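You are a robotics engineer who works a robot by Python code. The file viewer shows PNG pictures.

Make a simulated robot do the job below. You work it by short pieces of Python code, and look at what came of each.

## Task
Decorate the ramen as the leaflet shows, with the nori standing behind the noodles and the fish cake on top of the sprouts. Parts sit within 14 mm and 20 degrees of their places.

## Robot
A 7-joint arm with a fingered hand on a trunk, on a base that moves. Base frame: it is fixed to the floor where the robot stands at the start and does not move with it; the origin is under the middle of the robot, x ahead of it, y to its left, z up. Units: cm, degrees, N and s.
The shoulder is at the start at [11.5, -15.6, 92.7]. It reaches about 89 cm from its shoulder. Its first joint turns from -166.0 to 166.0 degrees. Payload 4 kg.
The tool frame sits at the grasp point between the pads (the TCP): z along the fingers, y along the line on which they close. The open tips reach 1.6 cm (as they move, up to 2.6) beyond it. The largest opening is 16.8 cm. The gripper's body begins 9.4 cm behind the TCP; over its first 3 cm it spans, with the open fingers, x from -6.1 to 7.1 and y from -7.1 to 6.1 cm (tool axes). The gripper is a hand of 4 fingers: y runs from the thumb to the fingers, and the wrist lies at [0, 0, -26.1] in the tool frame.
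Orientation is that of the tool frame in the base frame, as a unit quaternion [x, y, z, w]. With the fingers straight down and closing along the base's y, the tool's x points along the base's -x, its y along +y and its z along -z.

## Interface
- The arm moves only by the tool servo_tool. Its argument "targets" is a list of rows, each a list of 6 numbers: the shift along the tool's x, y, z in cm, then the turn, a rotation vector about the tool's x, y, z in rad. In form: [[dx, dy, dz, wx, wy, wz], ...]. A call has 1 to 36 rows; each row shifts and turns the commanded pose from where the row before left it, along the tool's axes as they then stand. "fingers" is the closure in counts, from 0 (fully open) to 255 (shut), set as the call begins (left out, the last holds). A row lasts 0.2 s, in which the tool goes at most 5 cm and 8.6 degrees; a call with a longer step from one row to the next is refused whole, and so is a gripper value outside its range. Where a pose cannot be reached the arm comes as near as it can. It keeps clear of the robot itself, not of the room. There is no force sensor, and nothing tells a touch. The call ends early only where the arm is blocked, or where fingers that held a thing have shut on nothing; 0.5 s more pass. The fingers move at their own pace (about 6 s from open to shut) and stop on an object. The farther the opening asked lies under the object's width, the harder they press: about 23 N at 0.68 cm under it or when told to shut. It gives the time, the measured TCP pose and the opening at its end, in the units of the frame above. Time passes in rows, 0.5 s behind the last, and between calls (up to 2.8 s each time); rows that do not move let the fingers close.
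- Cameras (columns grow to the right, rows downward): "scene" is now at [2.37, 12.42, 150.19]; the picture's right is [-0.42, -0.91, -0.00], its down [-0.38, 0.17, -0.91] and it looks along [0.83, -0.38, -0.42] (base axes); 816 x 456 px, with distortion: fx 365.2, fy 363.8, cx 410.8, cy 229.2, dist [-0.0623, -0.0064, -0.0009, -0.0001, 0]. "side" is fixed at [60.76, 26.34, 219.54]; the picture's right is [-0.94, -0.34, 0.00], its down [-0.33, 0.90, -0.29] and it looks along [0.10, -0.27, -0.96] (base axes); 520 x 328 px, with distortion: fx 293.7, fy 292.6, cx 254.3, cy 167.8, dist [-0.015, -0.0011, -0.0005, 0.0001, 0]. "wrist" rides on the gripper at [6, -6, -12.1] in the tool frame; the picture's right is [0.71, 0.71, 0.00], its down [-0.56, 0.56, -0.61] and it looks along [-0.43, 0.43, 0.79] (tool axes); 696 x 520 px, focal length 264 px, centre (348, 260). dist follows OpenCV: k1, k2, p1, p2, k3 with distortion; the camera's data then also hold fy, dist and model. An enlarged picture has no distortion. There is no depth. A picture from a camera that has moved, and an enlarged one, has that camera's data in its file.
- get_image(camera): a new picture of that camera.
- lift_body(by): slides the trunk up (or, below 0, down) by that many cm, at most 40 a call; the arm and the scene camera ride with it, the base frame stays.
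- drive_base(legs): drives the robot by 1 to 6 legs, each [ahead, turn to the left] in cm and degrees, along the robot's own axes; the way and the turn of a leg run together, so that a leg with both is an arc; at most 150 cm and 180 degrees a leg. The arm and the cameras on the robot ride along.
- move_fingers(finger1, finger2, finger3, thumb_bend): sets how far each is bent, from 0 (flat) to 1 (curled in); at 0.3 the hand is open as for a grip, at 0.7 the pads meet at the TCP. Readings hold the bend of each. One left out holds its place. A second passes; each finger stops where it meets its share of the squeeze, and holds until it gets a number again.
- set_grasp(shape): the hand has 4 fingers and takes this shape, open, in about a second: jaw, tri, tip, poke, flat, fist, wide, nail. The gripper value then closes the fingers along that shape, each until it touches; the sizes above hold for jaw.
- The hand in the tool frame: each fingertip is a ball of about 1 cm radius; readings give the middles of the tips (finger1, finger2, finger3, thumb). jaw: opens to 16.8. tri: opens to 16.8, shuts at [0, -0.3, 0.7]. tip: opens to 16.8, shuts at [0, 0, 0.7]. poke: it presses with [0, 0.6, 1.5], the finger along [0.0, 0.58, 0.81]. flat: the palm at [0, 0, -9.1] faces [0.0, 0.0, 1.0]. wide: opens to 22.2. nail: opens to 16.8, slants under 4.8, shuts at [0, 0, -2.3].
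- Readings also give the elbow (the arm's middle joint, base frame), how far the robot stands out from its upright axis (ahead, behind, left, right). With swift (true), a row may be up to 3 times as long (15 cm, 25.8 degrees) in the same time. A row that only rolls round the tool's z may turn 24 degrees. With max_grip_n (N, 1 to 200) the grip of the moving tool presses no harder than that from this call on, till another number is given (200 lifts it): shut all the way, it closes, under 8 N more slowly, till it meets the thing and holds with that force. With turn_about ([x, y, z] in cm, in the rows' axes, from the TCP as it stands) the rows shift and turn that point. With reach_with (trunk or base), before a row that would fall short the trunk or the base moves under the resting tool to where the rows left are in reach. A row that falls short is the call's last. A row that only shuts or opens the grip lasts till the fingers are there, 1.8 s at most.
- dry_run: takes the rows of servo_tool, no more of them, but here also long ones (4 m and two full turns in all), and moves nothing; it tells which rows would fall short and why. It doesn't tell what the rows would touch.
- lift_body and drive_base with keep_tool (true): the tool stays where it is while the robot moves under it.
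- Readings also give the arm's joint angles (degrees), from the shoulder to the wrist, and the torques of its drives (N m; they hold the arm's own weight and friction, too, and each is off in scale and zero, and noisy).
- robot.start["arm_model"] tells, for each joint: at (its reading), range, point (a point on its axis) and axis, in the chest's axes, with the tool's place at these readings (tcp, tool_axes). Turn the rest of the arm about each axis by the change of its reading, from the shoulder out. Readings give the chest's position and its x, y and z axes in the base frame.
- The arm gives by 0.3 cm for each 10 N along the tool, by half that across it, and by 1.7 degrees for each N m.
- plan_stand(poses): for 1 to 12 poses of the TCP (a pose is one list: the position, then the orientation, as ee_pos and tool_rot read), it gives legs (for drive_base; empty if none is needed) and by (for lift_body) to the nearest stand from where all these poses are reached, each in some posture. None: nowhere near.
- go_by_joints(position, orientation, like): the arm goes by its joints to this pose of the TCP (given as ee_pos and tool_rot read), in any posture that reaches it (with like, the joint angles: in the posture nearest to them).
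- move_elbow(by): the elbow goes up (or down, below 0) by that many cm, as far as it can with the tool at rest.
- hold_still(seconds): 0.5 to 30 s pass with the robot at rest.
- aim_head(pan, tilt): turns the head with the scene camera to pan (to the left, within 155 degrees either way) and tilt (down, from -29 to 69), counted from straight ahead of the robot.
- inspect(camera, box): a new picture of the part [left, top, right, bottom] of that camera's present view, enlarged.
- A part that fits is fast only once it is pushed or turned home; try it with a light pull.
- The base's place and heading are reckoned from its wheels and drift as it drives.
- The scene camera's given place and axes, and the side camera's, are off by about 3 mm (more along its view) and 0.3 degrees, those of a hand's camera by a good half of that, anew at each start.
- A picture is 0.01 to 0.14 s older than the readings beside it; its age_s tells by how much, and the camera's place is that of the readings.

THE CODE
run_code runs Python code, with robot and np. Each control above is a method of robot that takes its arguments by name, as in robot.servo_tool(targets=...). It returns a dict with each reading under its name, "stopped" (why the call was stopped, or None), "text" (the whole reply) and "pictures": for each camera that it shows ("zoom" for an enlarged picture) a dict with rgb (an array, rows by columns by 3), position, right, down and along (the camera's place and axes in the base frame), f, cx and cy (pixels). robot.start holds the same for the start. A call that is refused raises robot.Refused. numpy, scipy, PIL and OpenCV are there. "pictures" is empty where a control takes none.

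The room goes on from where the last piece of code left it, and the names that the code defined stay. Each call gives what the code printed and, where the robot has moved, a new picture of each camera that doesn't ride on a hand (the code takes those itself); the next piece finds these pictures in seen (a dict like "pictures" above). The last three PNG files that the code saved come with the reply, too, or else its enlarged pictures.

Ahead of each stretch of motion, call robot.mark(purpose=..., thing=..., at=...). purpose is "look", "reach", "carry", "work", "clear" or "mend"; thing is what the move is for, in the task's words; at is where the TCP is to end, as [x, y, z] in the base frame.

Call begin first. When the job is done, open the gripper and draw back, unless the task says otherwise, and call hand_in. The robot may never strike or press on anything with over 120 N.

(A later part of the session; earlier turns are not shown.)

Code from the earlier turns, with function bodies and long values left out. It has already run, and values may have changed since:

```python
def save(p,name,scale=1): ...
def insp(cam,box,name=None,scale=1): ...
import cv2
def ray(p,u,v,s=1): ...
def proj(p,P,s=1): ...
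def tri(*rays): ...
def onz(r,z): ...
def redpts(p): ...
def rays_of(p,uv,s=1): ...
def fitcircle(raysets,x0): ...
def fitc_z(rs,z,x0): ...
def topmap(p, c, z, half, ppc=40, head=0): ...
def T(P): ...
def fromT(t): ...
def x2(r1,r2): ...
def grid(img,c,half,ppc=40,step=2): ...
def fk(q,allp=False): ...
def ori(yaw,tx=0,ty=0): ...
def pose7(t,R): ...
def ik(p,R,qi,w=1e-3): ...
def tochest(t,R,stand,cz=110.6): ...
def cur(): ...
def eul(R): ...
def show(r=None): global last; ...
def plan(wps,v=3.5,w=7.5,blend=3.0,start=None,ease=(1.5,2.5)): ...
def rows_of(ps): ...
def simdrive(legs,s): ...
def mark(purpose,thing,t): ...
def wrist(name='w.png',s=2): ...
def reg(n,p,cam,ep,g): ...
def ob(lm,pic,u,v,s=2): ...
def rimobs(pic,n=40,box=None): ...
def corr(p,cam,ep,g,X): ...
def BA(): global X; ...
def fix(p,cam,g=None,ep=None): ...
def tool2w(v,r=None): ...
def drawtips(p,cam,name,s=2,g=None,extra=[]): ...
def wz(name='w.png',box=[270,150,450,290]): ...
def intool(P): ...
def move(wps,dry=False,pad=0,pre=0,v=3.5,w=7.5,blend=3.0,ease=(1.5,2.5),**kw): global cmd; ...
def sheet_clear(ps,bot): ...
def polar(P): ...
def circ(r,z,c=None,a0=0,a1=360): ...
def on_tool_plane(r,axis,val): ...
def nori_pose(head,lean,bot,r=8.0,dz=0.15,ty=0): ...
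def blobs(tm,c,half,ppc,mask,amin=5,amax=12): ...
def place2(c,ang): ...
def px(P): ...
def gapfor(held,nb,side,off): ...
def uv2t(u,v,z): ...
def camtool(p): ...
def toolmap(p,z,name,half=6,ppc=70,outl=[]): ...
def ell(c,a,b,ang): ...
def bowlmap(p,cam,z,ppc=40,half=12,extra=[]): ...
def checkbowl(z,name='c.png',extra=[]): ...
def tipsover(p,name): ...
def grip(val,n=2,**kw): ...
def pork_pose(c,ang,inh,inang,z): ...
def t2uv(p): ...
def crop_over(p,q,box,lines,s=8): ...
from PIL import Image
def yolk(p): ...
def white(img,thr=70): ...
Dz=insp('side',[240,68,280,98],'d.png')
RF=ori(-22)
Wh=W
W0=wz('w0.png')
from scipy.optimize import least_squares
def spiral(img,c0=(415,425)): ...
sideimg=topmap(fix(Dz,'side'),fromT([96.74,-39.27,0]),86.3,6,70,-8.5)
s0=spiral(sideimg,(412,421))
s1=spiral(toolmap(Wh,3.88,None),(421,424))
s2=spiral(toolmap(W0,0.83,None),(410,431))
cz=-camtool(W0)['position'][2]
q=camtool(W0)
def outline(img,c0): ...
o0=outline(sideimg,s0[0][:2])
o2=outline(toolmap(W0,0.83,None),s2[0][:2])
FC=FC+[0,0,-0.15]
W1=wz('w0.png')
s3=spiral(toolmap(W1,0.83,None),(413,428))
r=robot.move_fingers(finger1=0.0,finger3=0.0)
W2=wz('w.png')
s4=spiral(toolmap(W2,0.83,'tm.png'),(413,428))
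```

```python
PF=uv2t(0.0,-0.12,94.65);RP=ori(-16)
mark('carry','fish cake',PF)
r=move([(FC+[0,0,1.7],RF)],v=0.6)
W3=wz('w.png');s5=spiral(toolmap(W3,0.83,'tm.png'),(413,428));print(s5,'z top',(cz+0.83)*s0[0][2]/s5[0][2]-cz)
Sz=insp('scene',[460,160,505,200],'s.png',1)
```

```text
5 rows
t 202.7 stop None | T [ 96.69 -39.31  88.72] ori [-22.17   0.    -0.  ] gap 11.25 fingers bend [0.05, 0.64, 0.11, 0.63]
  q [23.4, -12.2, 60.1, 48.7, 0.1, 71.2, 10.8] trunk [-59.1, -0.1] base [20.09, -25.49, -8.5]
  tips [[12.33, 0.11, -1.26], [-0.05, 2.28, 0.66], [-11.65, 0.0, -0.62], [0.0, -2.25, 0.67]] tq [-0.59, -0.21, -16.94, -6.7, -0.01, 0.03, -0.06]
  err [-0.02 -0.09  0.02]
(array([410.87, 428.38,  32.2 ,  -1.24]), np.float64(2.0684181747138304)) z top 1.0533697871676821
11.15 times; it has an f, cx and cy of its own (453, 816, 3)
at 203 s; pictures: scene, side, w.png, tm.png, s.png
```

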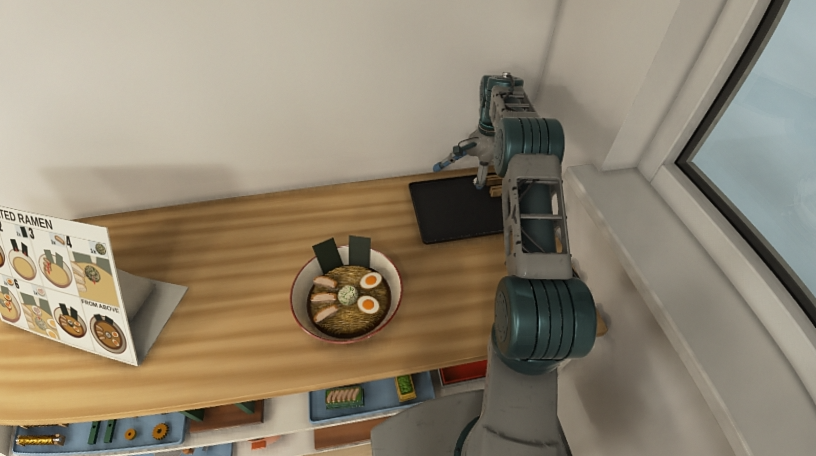

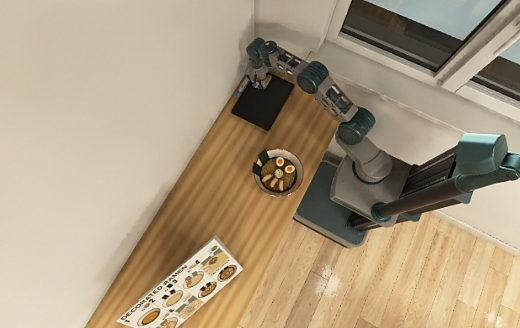

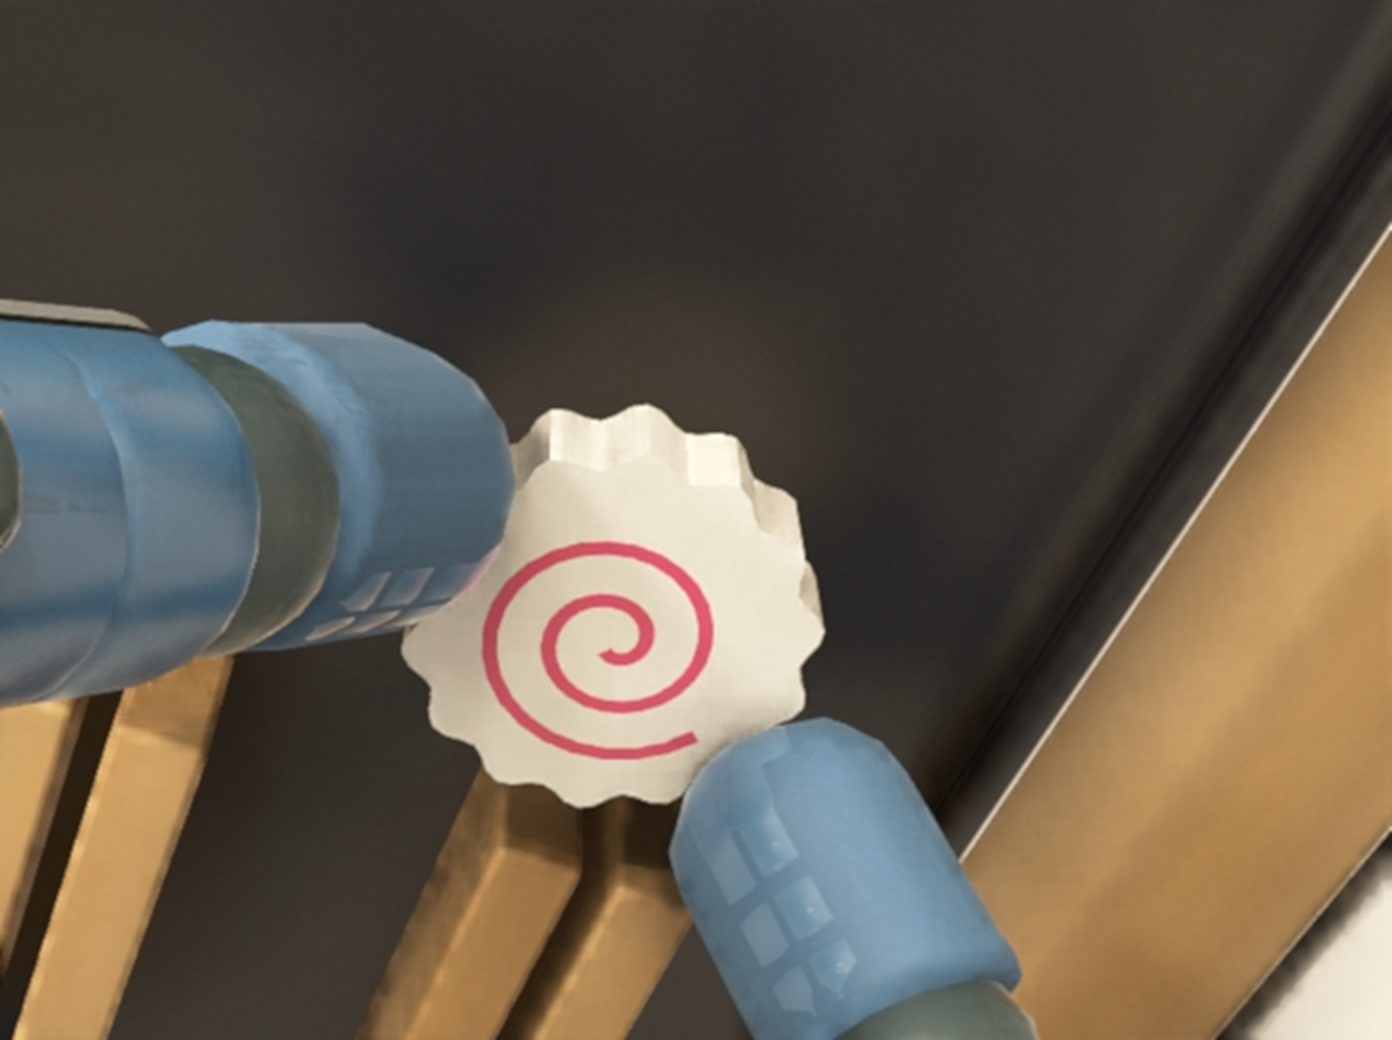

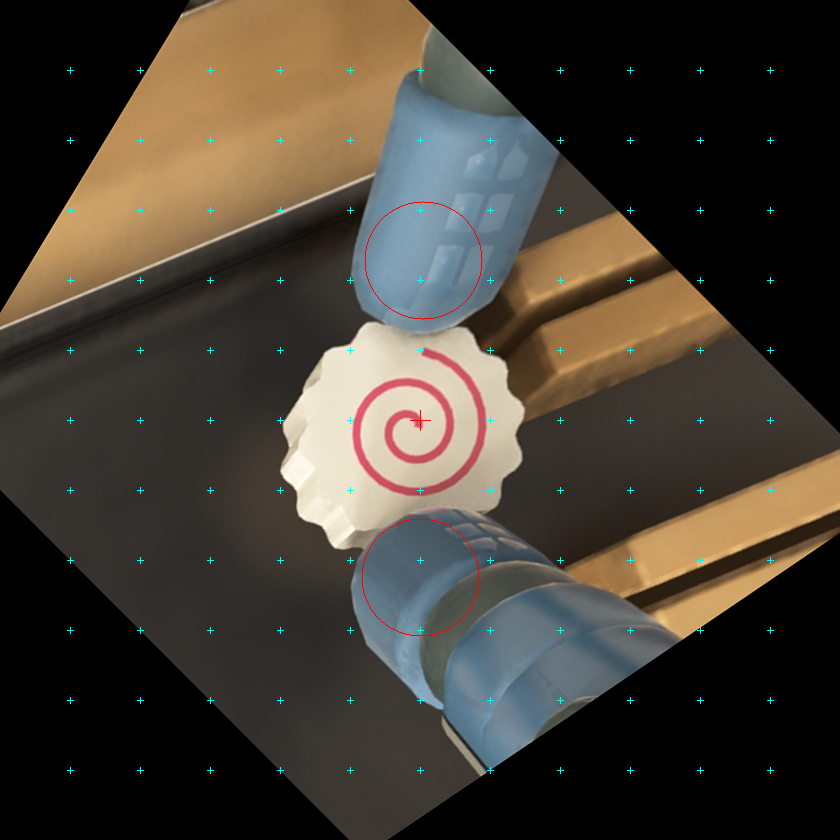

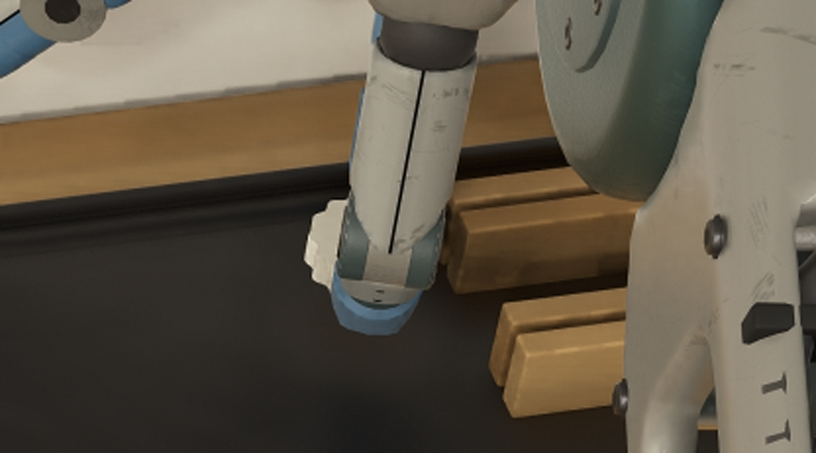

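```python
wps=[(np.array([94.0,-37.0,99.7]),RF),(PF+[0.6,-0.7,5.05],RP),(PF+[0,0,1.3],RP,2.0)]
r=move(wps)
W4=wz('w.png');s6=spiral(toolmap(W4,0.83,'tm.png'),(413,428));print(s6,'z top',(cz+0.83)*s0[0][2]/s6[0][2]-cz)
toolmap(W4,cur()[0][2]-91.1,'tm.png',outl=[ell((0,0),2.05,2.05,0)])
Sz=insp('scene',[290,240,420,345],'s.png',2)
```

```text
20 rows
t 207.1 stop None | T [64.42 -1.31 95.86] ori [-16.    -0.03   0.16] gap 11.25 fingers bend [0.05, 0.64, 0.11, 0.63]
  q [5.9, -57.4, 1.9, 125.9, 0.3, 52.3, 67.3] trunk [-59.1, -0.1] base [20.09, -25.49, -8.5]
  tips [[12.33, 0.11, -1.26], [-0.05, 2.28, 0.66], [-11.65, 0.0, -0.62], [0.0, -2.25, 0.67]] tq [-0.27, -0.36, -6.83, -5.72, -0.12, -0.18, -0.02]
  err [-0.08 -0.08 -0.09]
(array([410.87, 428.19,  32.18,  -1.24]), np.float64(2.0931363878415947)) z top 1.0613897797373824
4.22 times; it has an f, cx and cy of its own (453, 816, 3)
at 207 s; pictures: scene, side, w.png, tm.png, s.png
```

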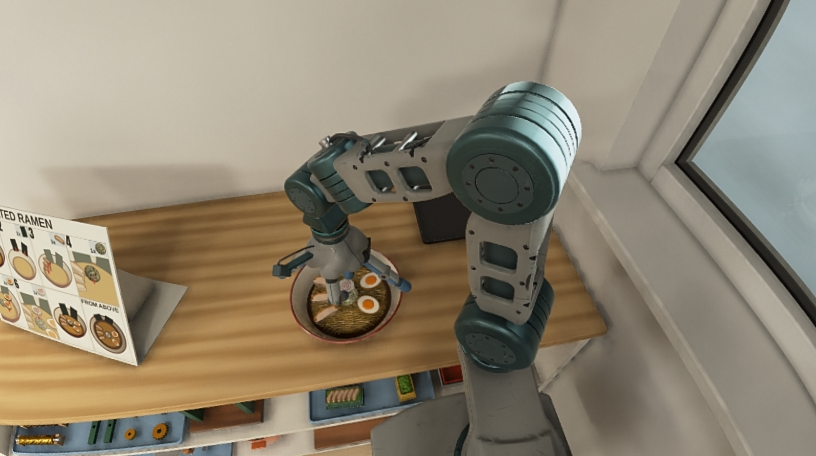

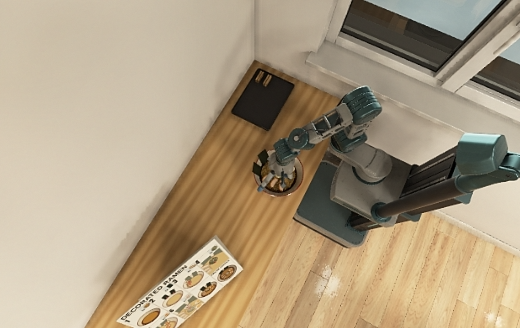

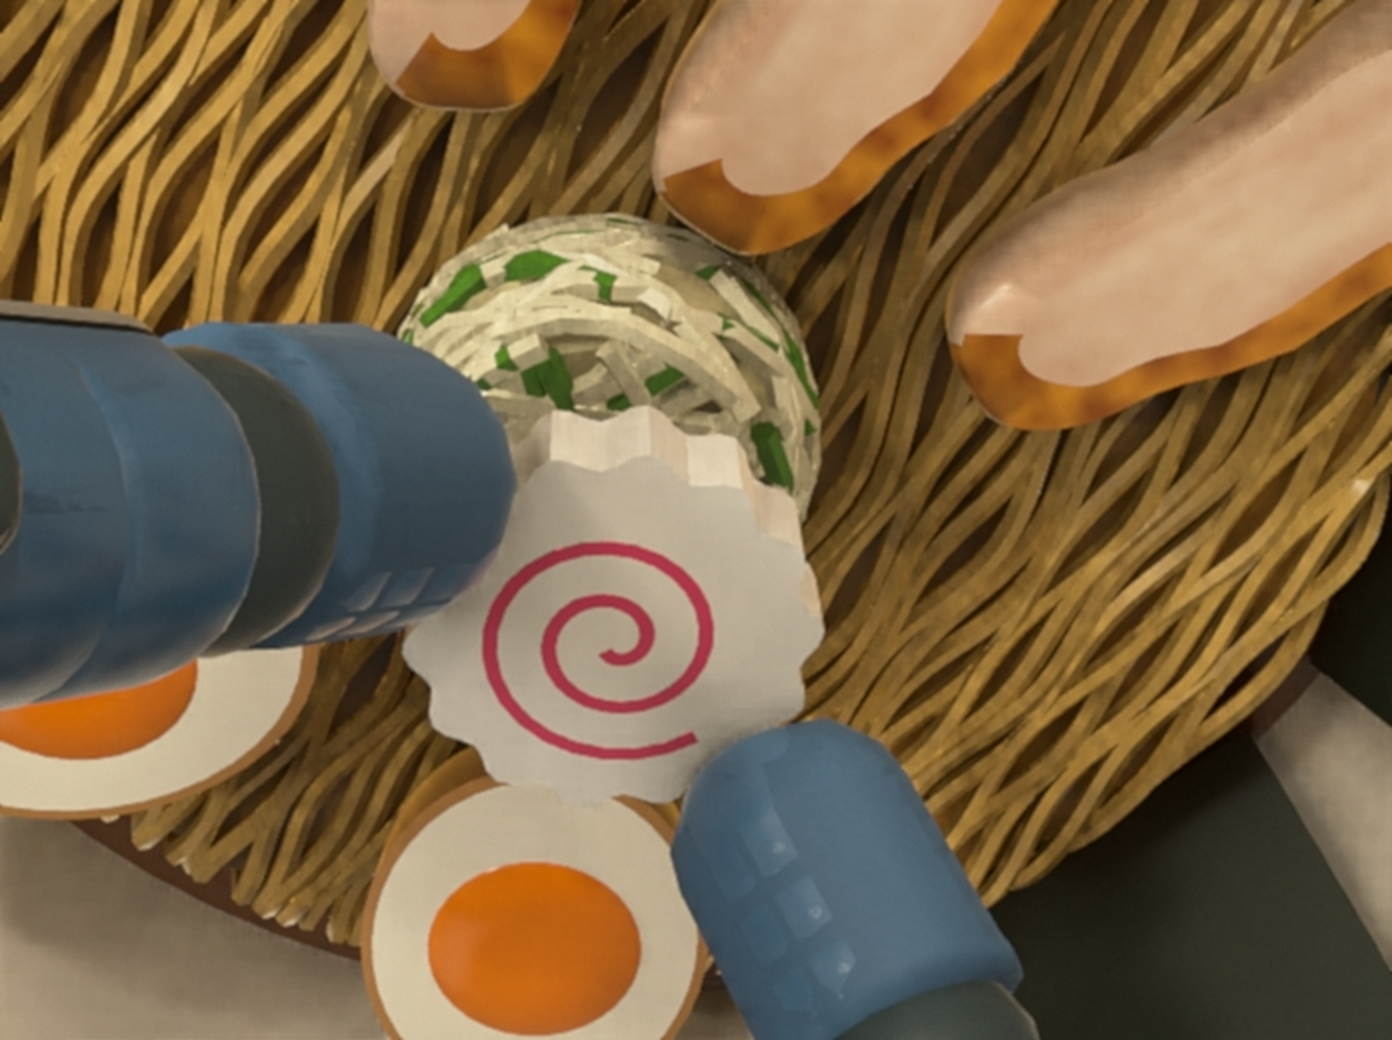

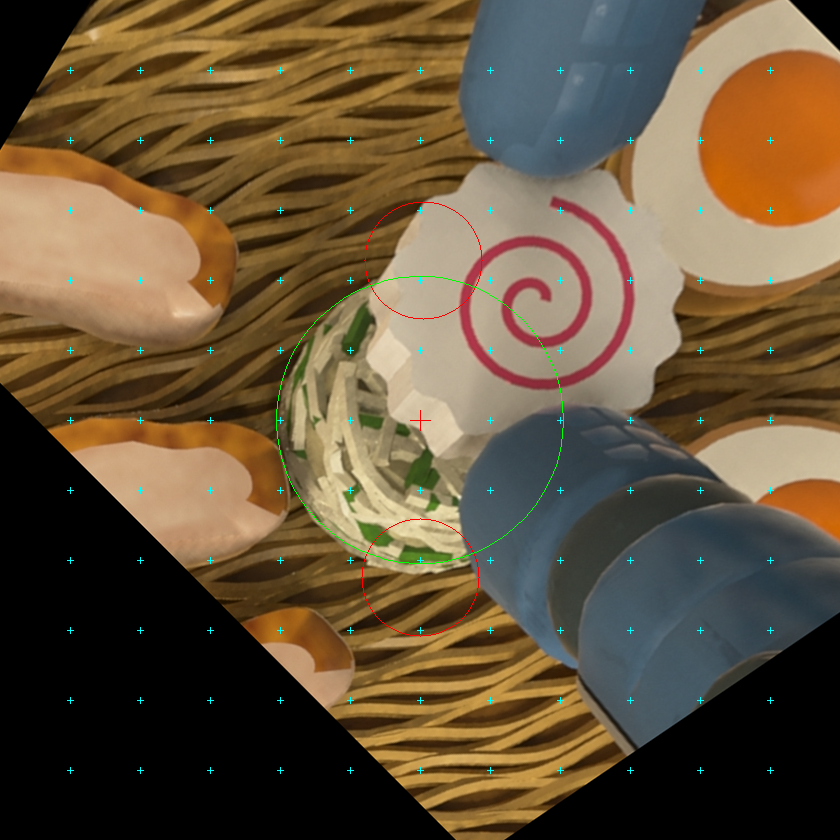

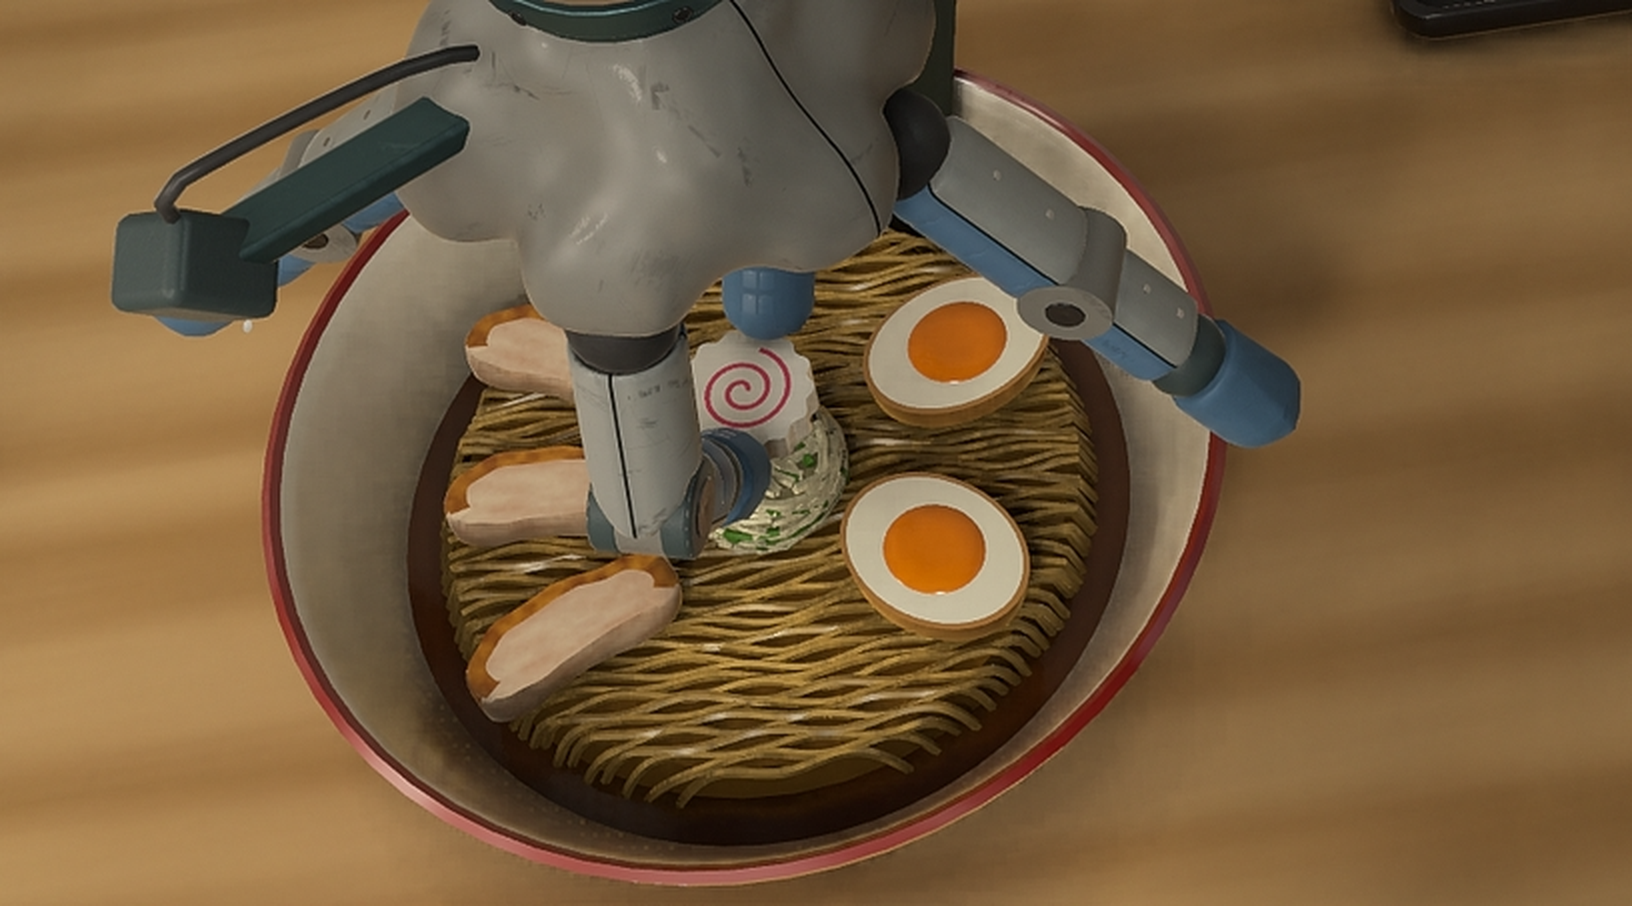

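```python
PF=uv2t(0.02,-0.14,94.6)
mark('carry','fish cake',PF)
r=move([(PF,RP)],v=0.4)
W5=wz('w.png');s7=spiral(toolmap(W5,0.83,None),(413,428));print(s7,'z top',(cz+0.83)*s0[0][2]/s7[0][2]-cz)
Sz=insp('scene',[320,265,420,325],'s.png',2)
```

```text
5 rows
t 208.4 stop None | T [64.46 -1.4  94.55] ori [-16.    -0.03   0.16] gap 11.25 fingers bend [0.05, 0.64, 0.11, 0.63]
  q [6.0, -57.4, 3.6, 127.2, 0.3, 49.4, 67.2] trunk [-59.1, -0.1] base [20.09, -25.49, -8.5]
  tips [[12.33, 0.11, -1.26], [-0.05, 2.28, 0.66], [-11.65, 0.0, -0.62], [0.0, -2.25, 0.67]] tq [-0.23, -0.27, -7.41, -5.31, -0.03, -0.1, -0.07]
  err [-0.02 -0.15 -0.05]
(array([411.51, 427.76,  32.14,  -1.25]), np.float64(2.097771165875847)) z top 1.0754932413344225
7.41 times; it has an f, cx and cy of its own (453, 816, 3)
at 208 s; pictures: scene, side, w.png, s.png
```

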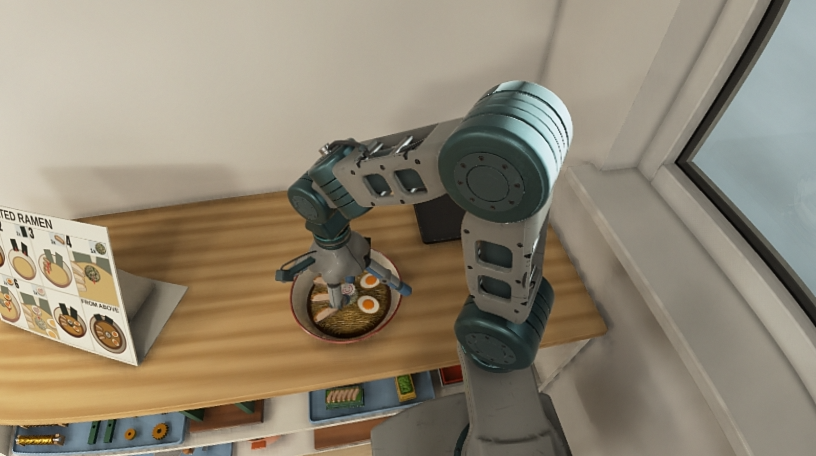

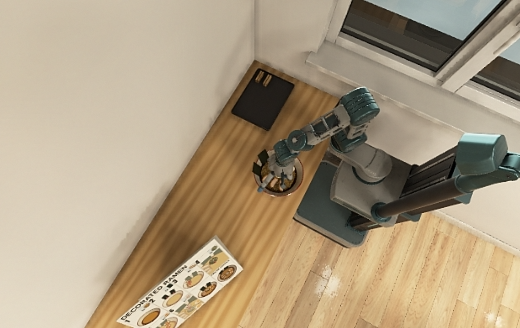

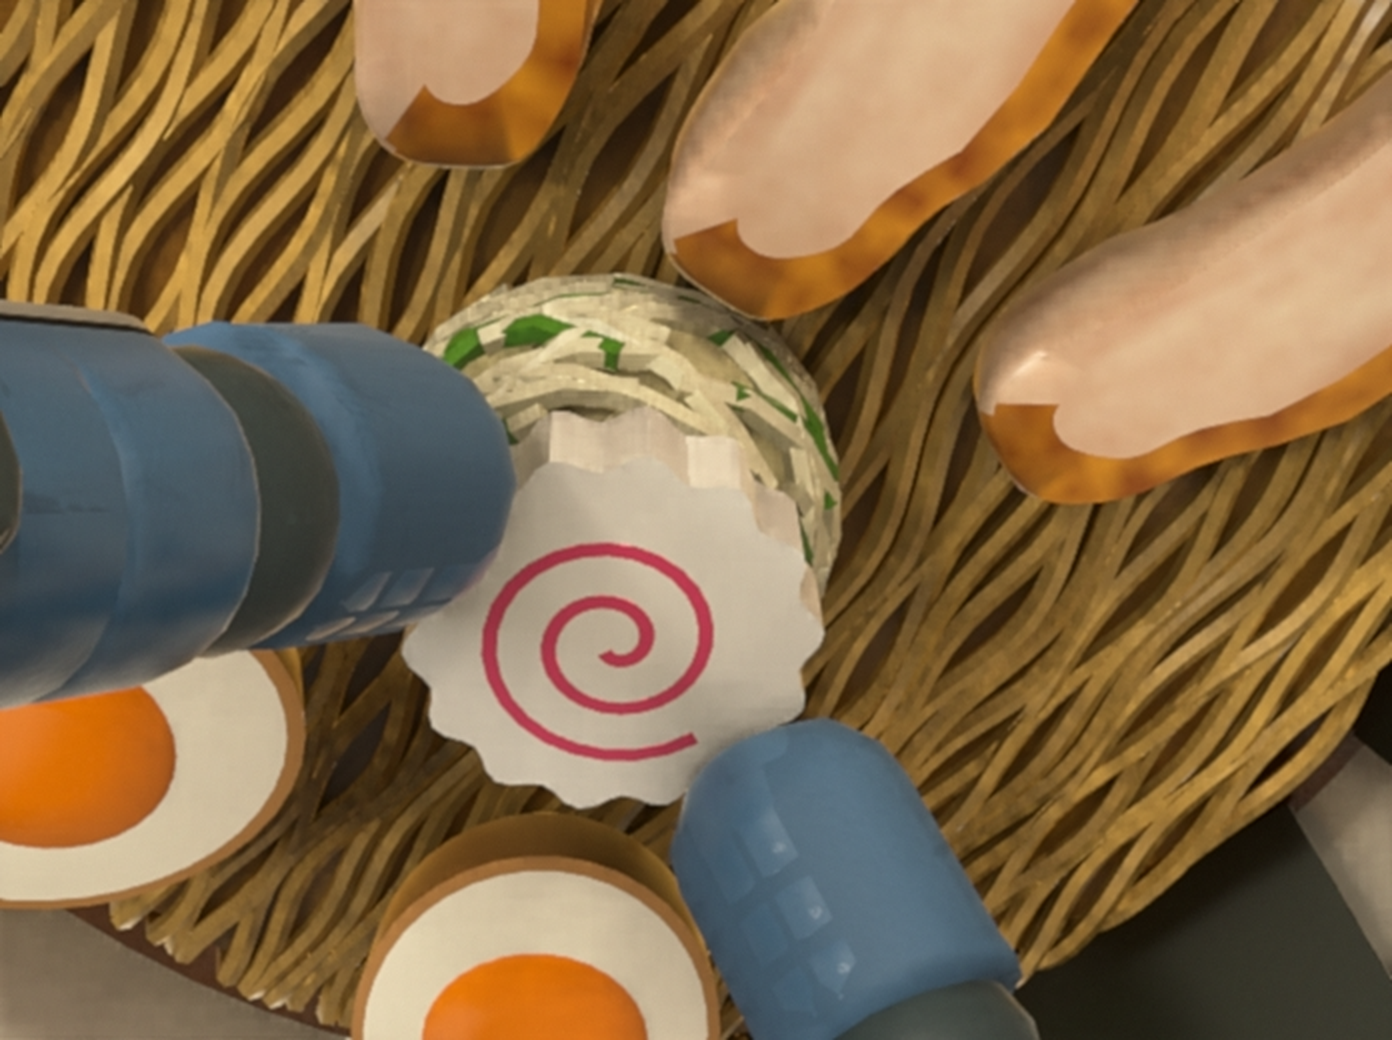

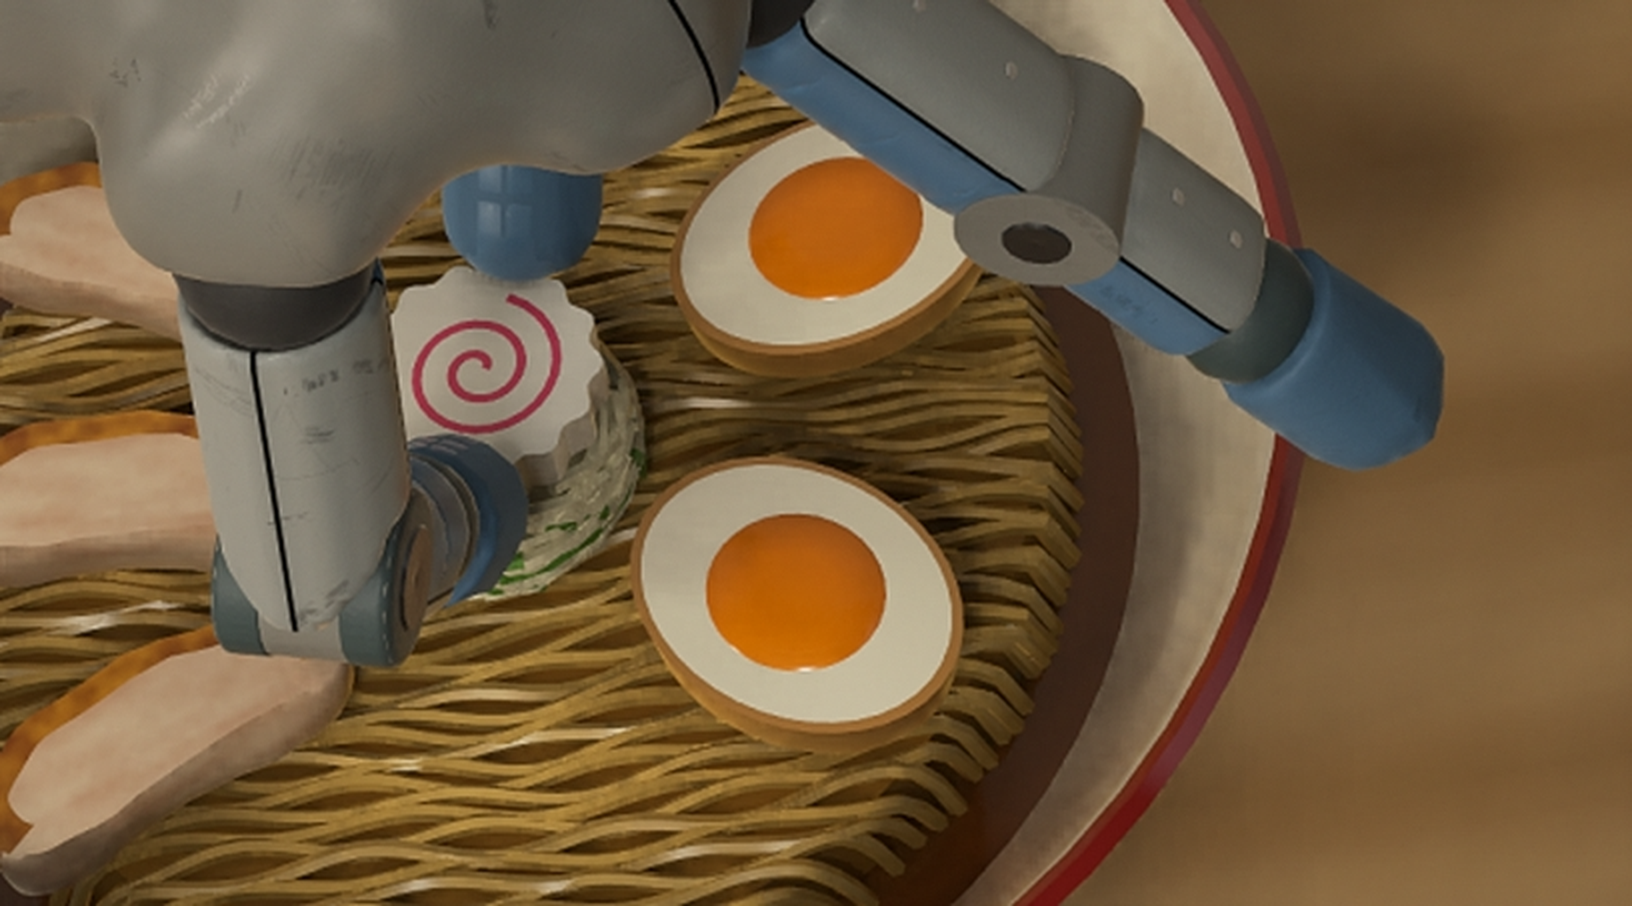

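```python
PEND=np.array([74.0,-28.0,106.0])
mark('clear','fish cake',PEND)
r=grip(190,1)
W6=wz('w.png');s8=spiral(toolmap(W6,0.83,None),(413,428));print(s8,'z top',(cz+0.83)*s0[0][2]/s8[0][2]-cz)
Sz=insp('scene',[320,265,420,325],'s.png',1)
wps=[(PF+[0,0,8.5],RP,2.5),(PEND,RP)]
move(wps,dry=True)
```

```text
t 209.7 stop None | T [64.47 -1.39 94.57] ori [-16.    -0.03   0.16] gap 4.48 tip bend [0.05, 0.6, 0.05, 0.59]
  q [6.0, -57.4, 3.5, 127.2, 0.3, 49.4, 67.2] trunk [-59.1, -0.1] base [20.09, -25.49, -8.5]
  tips [[12.33, 0.11, -1.26], [0.07, 3.19, 0.56], [-12.32, -0.02, -1.21], [-0.06, -3.08, 0.65]] tq [-0.05, -0.36, -7.09, -5.58, -0.01, -0.09, -0.06]
(array([411.6 , 428.46,  32.14,  -1.25]), np.float64(2.0938868018216943)) z top 1.0761988324179868
7.41 times; it has an f, cx and cy of its own (453, 816, 3)
13 rows
every row is in reach
fingertips at the last pose, as now bent (base frame): [[74.2, -27.4, 107.3], [71.9, -40.0, 105.4], [63.9, -49.9, 107.2], [66.2, -37.4, 105.4]]
at 210 s; pictures: scene, side, w.png, s.png
```

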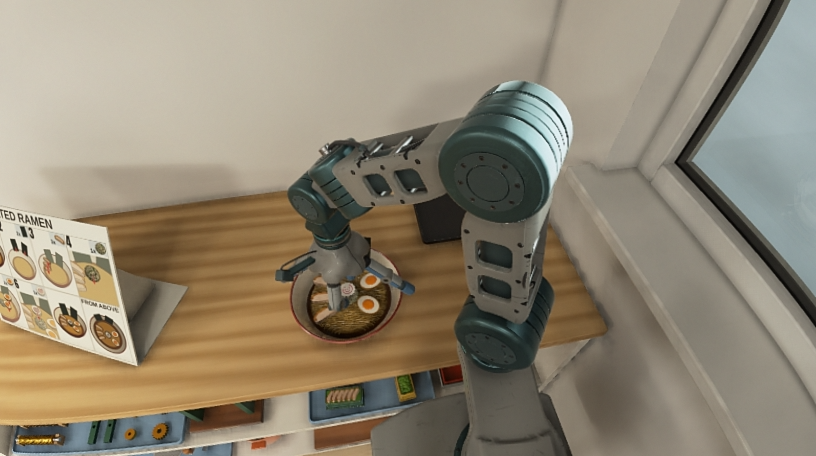

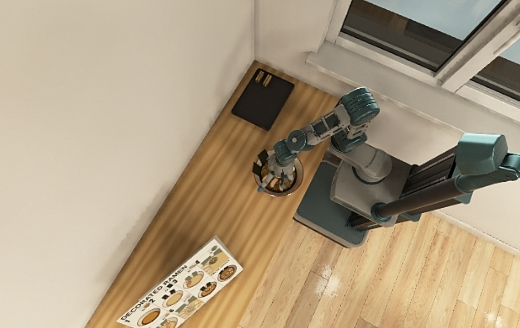

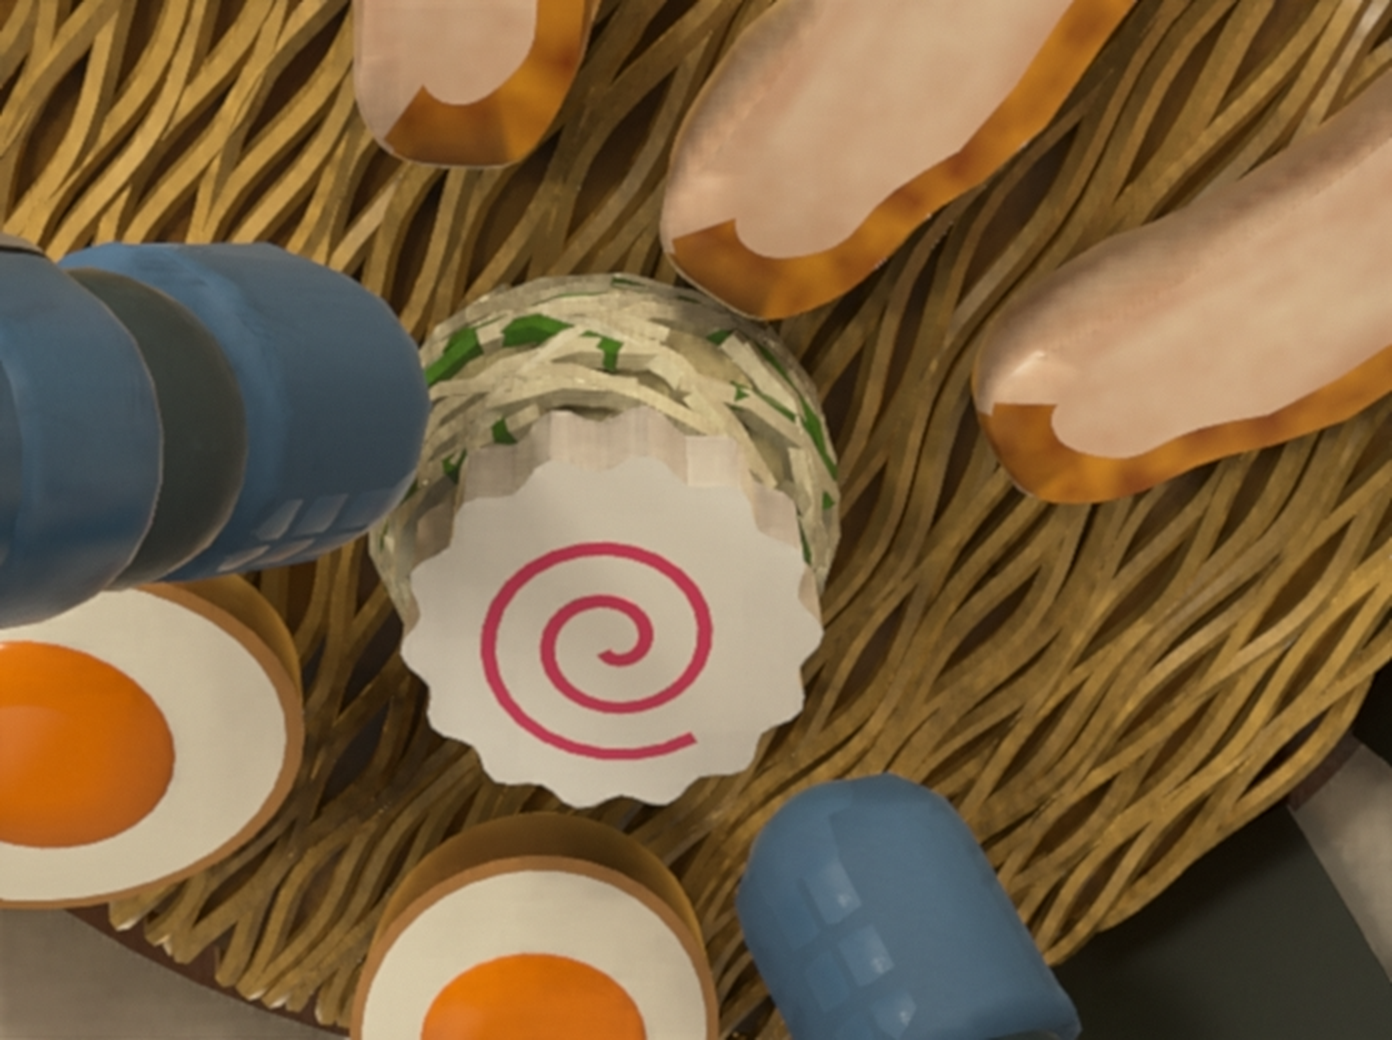

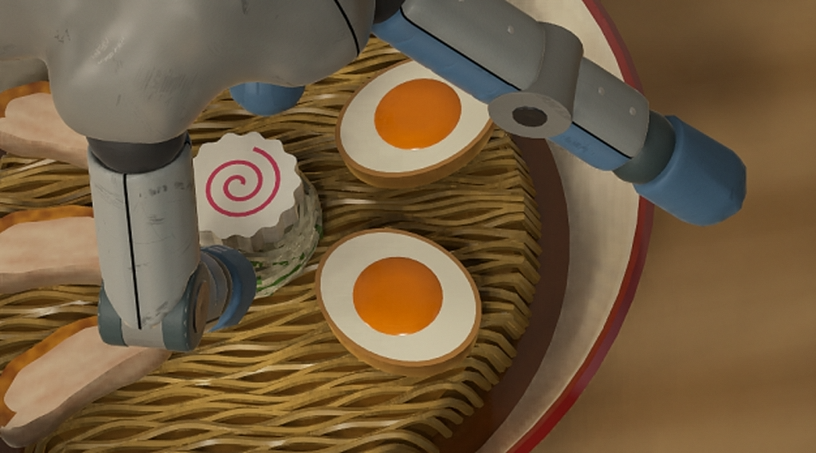

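```python
PEND=np.array([80.0,-26.0,105.0])
mark('clear','fish cake',PEND)
r=move([(PF+[0,0,8.5],RP,2.5),(PEND,RP)],v=3.0,fingers=0)
a,b=checkbowl(92.1,None or 'c.png')
Image.fromarray(np.hstack([bowlmap(a,'scene',93.6),bowlmap(b,'side',93.6)])).save('c2.png')
save(a,'s.png',2)
```

```text
15 rows
t 213.3 stop None | T [ 80.14 -26.07 104.98] ori [-16.    -0.03   0.16] gap 16.75 tip bend [0.05, 0.3, 0.05, 0.29]
  q [30.2, -37.8, 9.6, 97.3, 0.7, 73.1, 23.0] trunk [-59.1, -0.1] base [20.09, -25.49, -8.5]
  tips [[12.33, 0.11, -1.26], [-0.08, 9.43, 0.7], [-12.42, -0.04, -1.19], [-0.02, -9.41, 0.61]] tq [-0.55, -0.77, -9.63, -6.27, 0.04, -0.11, -0.14]
  err [ 0.14 -0.07 -0.02]
at 213 s; pictures: scene, side, c.png, c2.png, s.png
```

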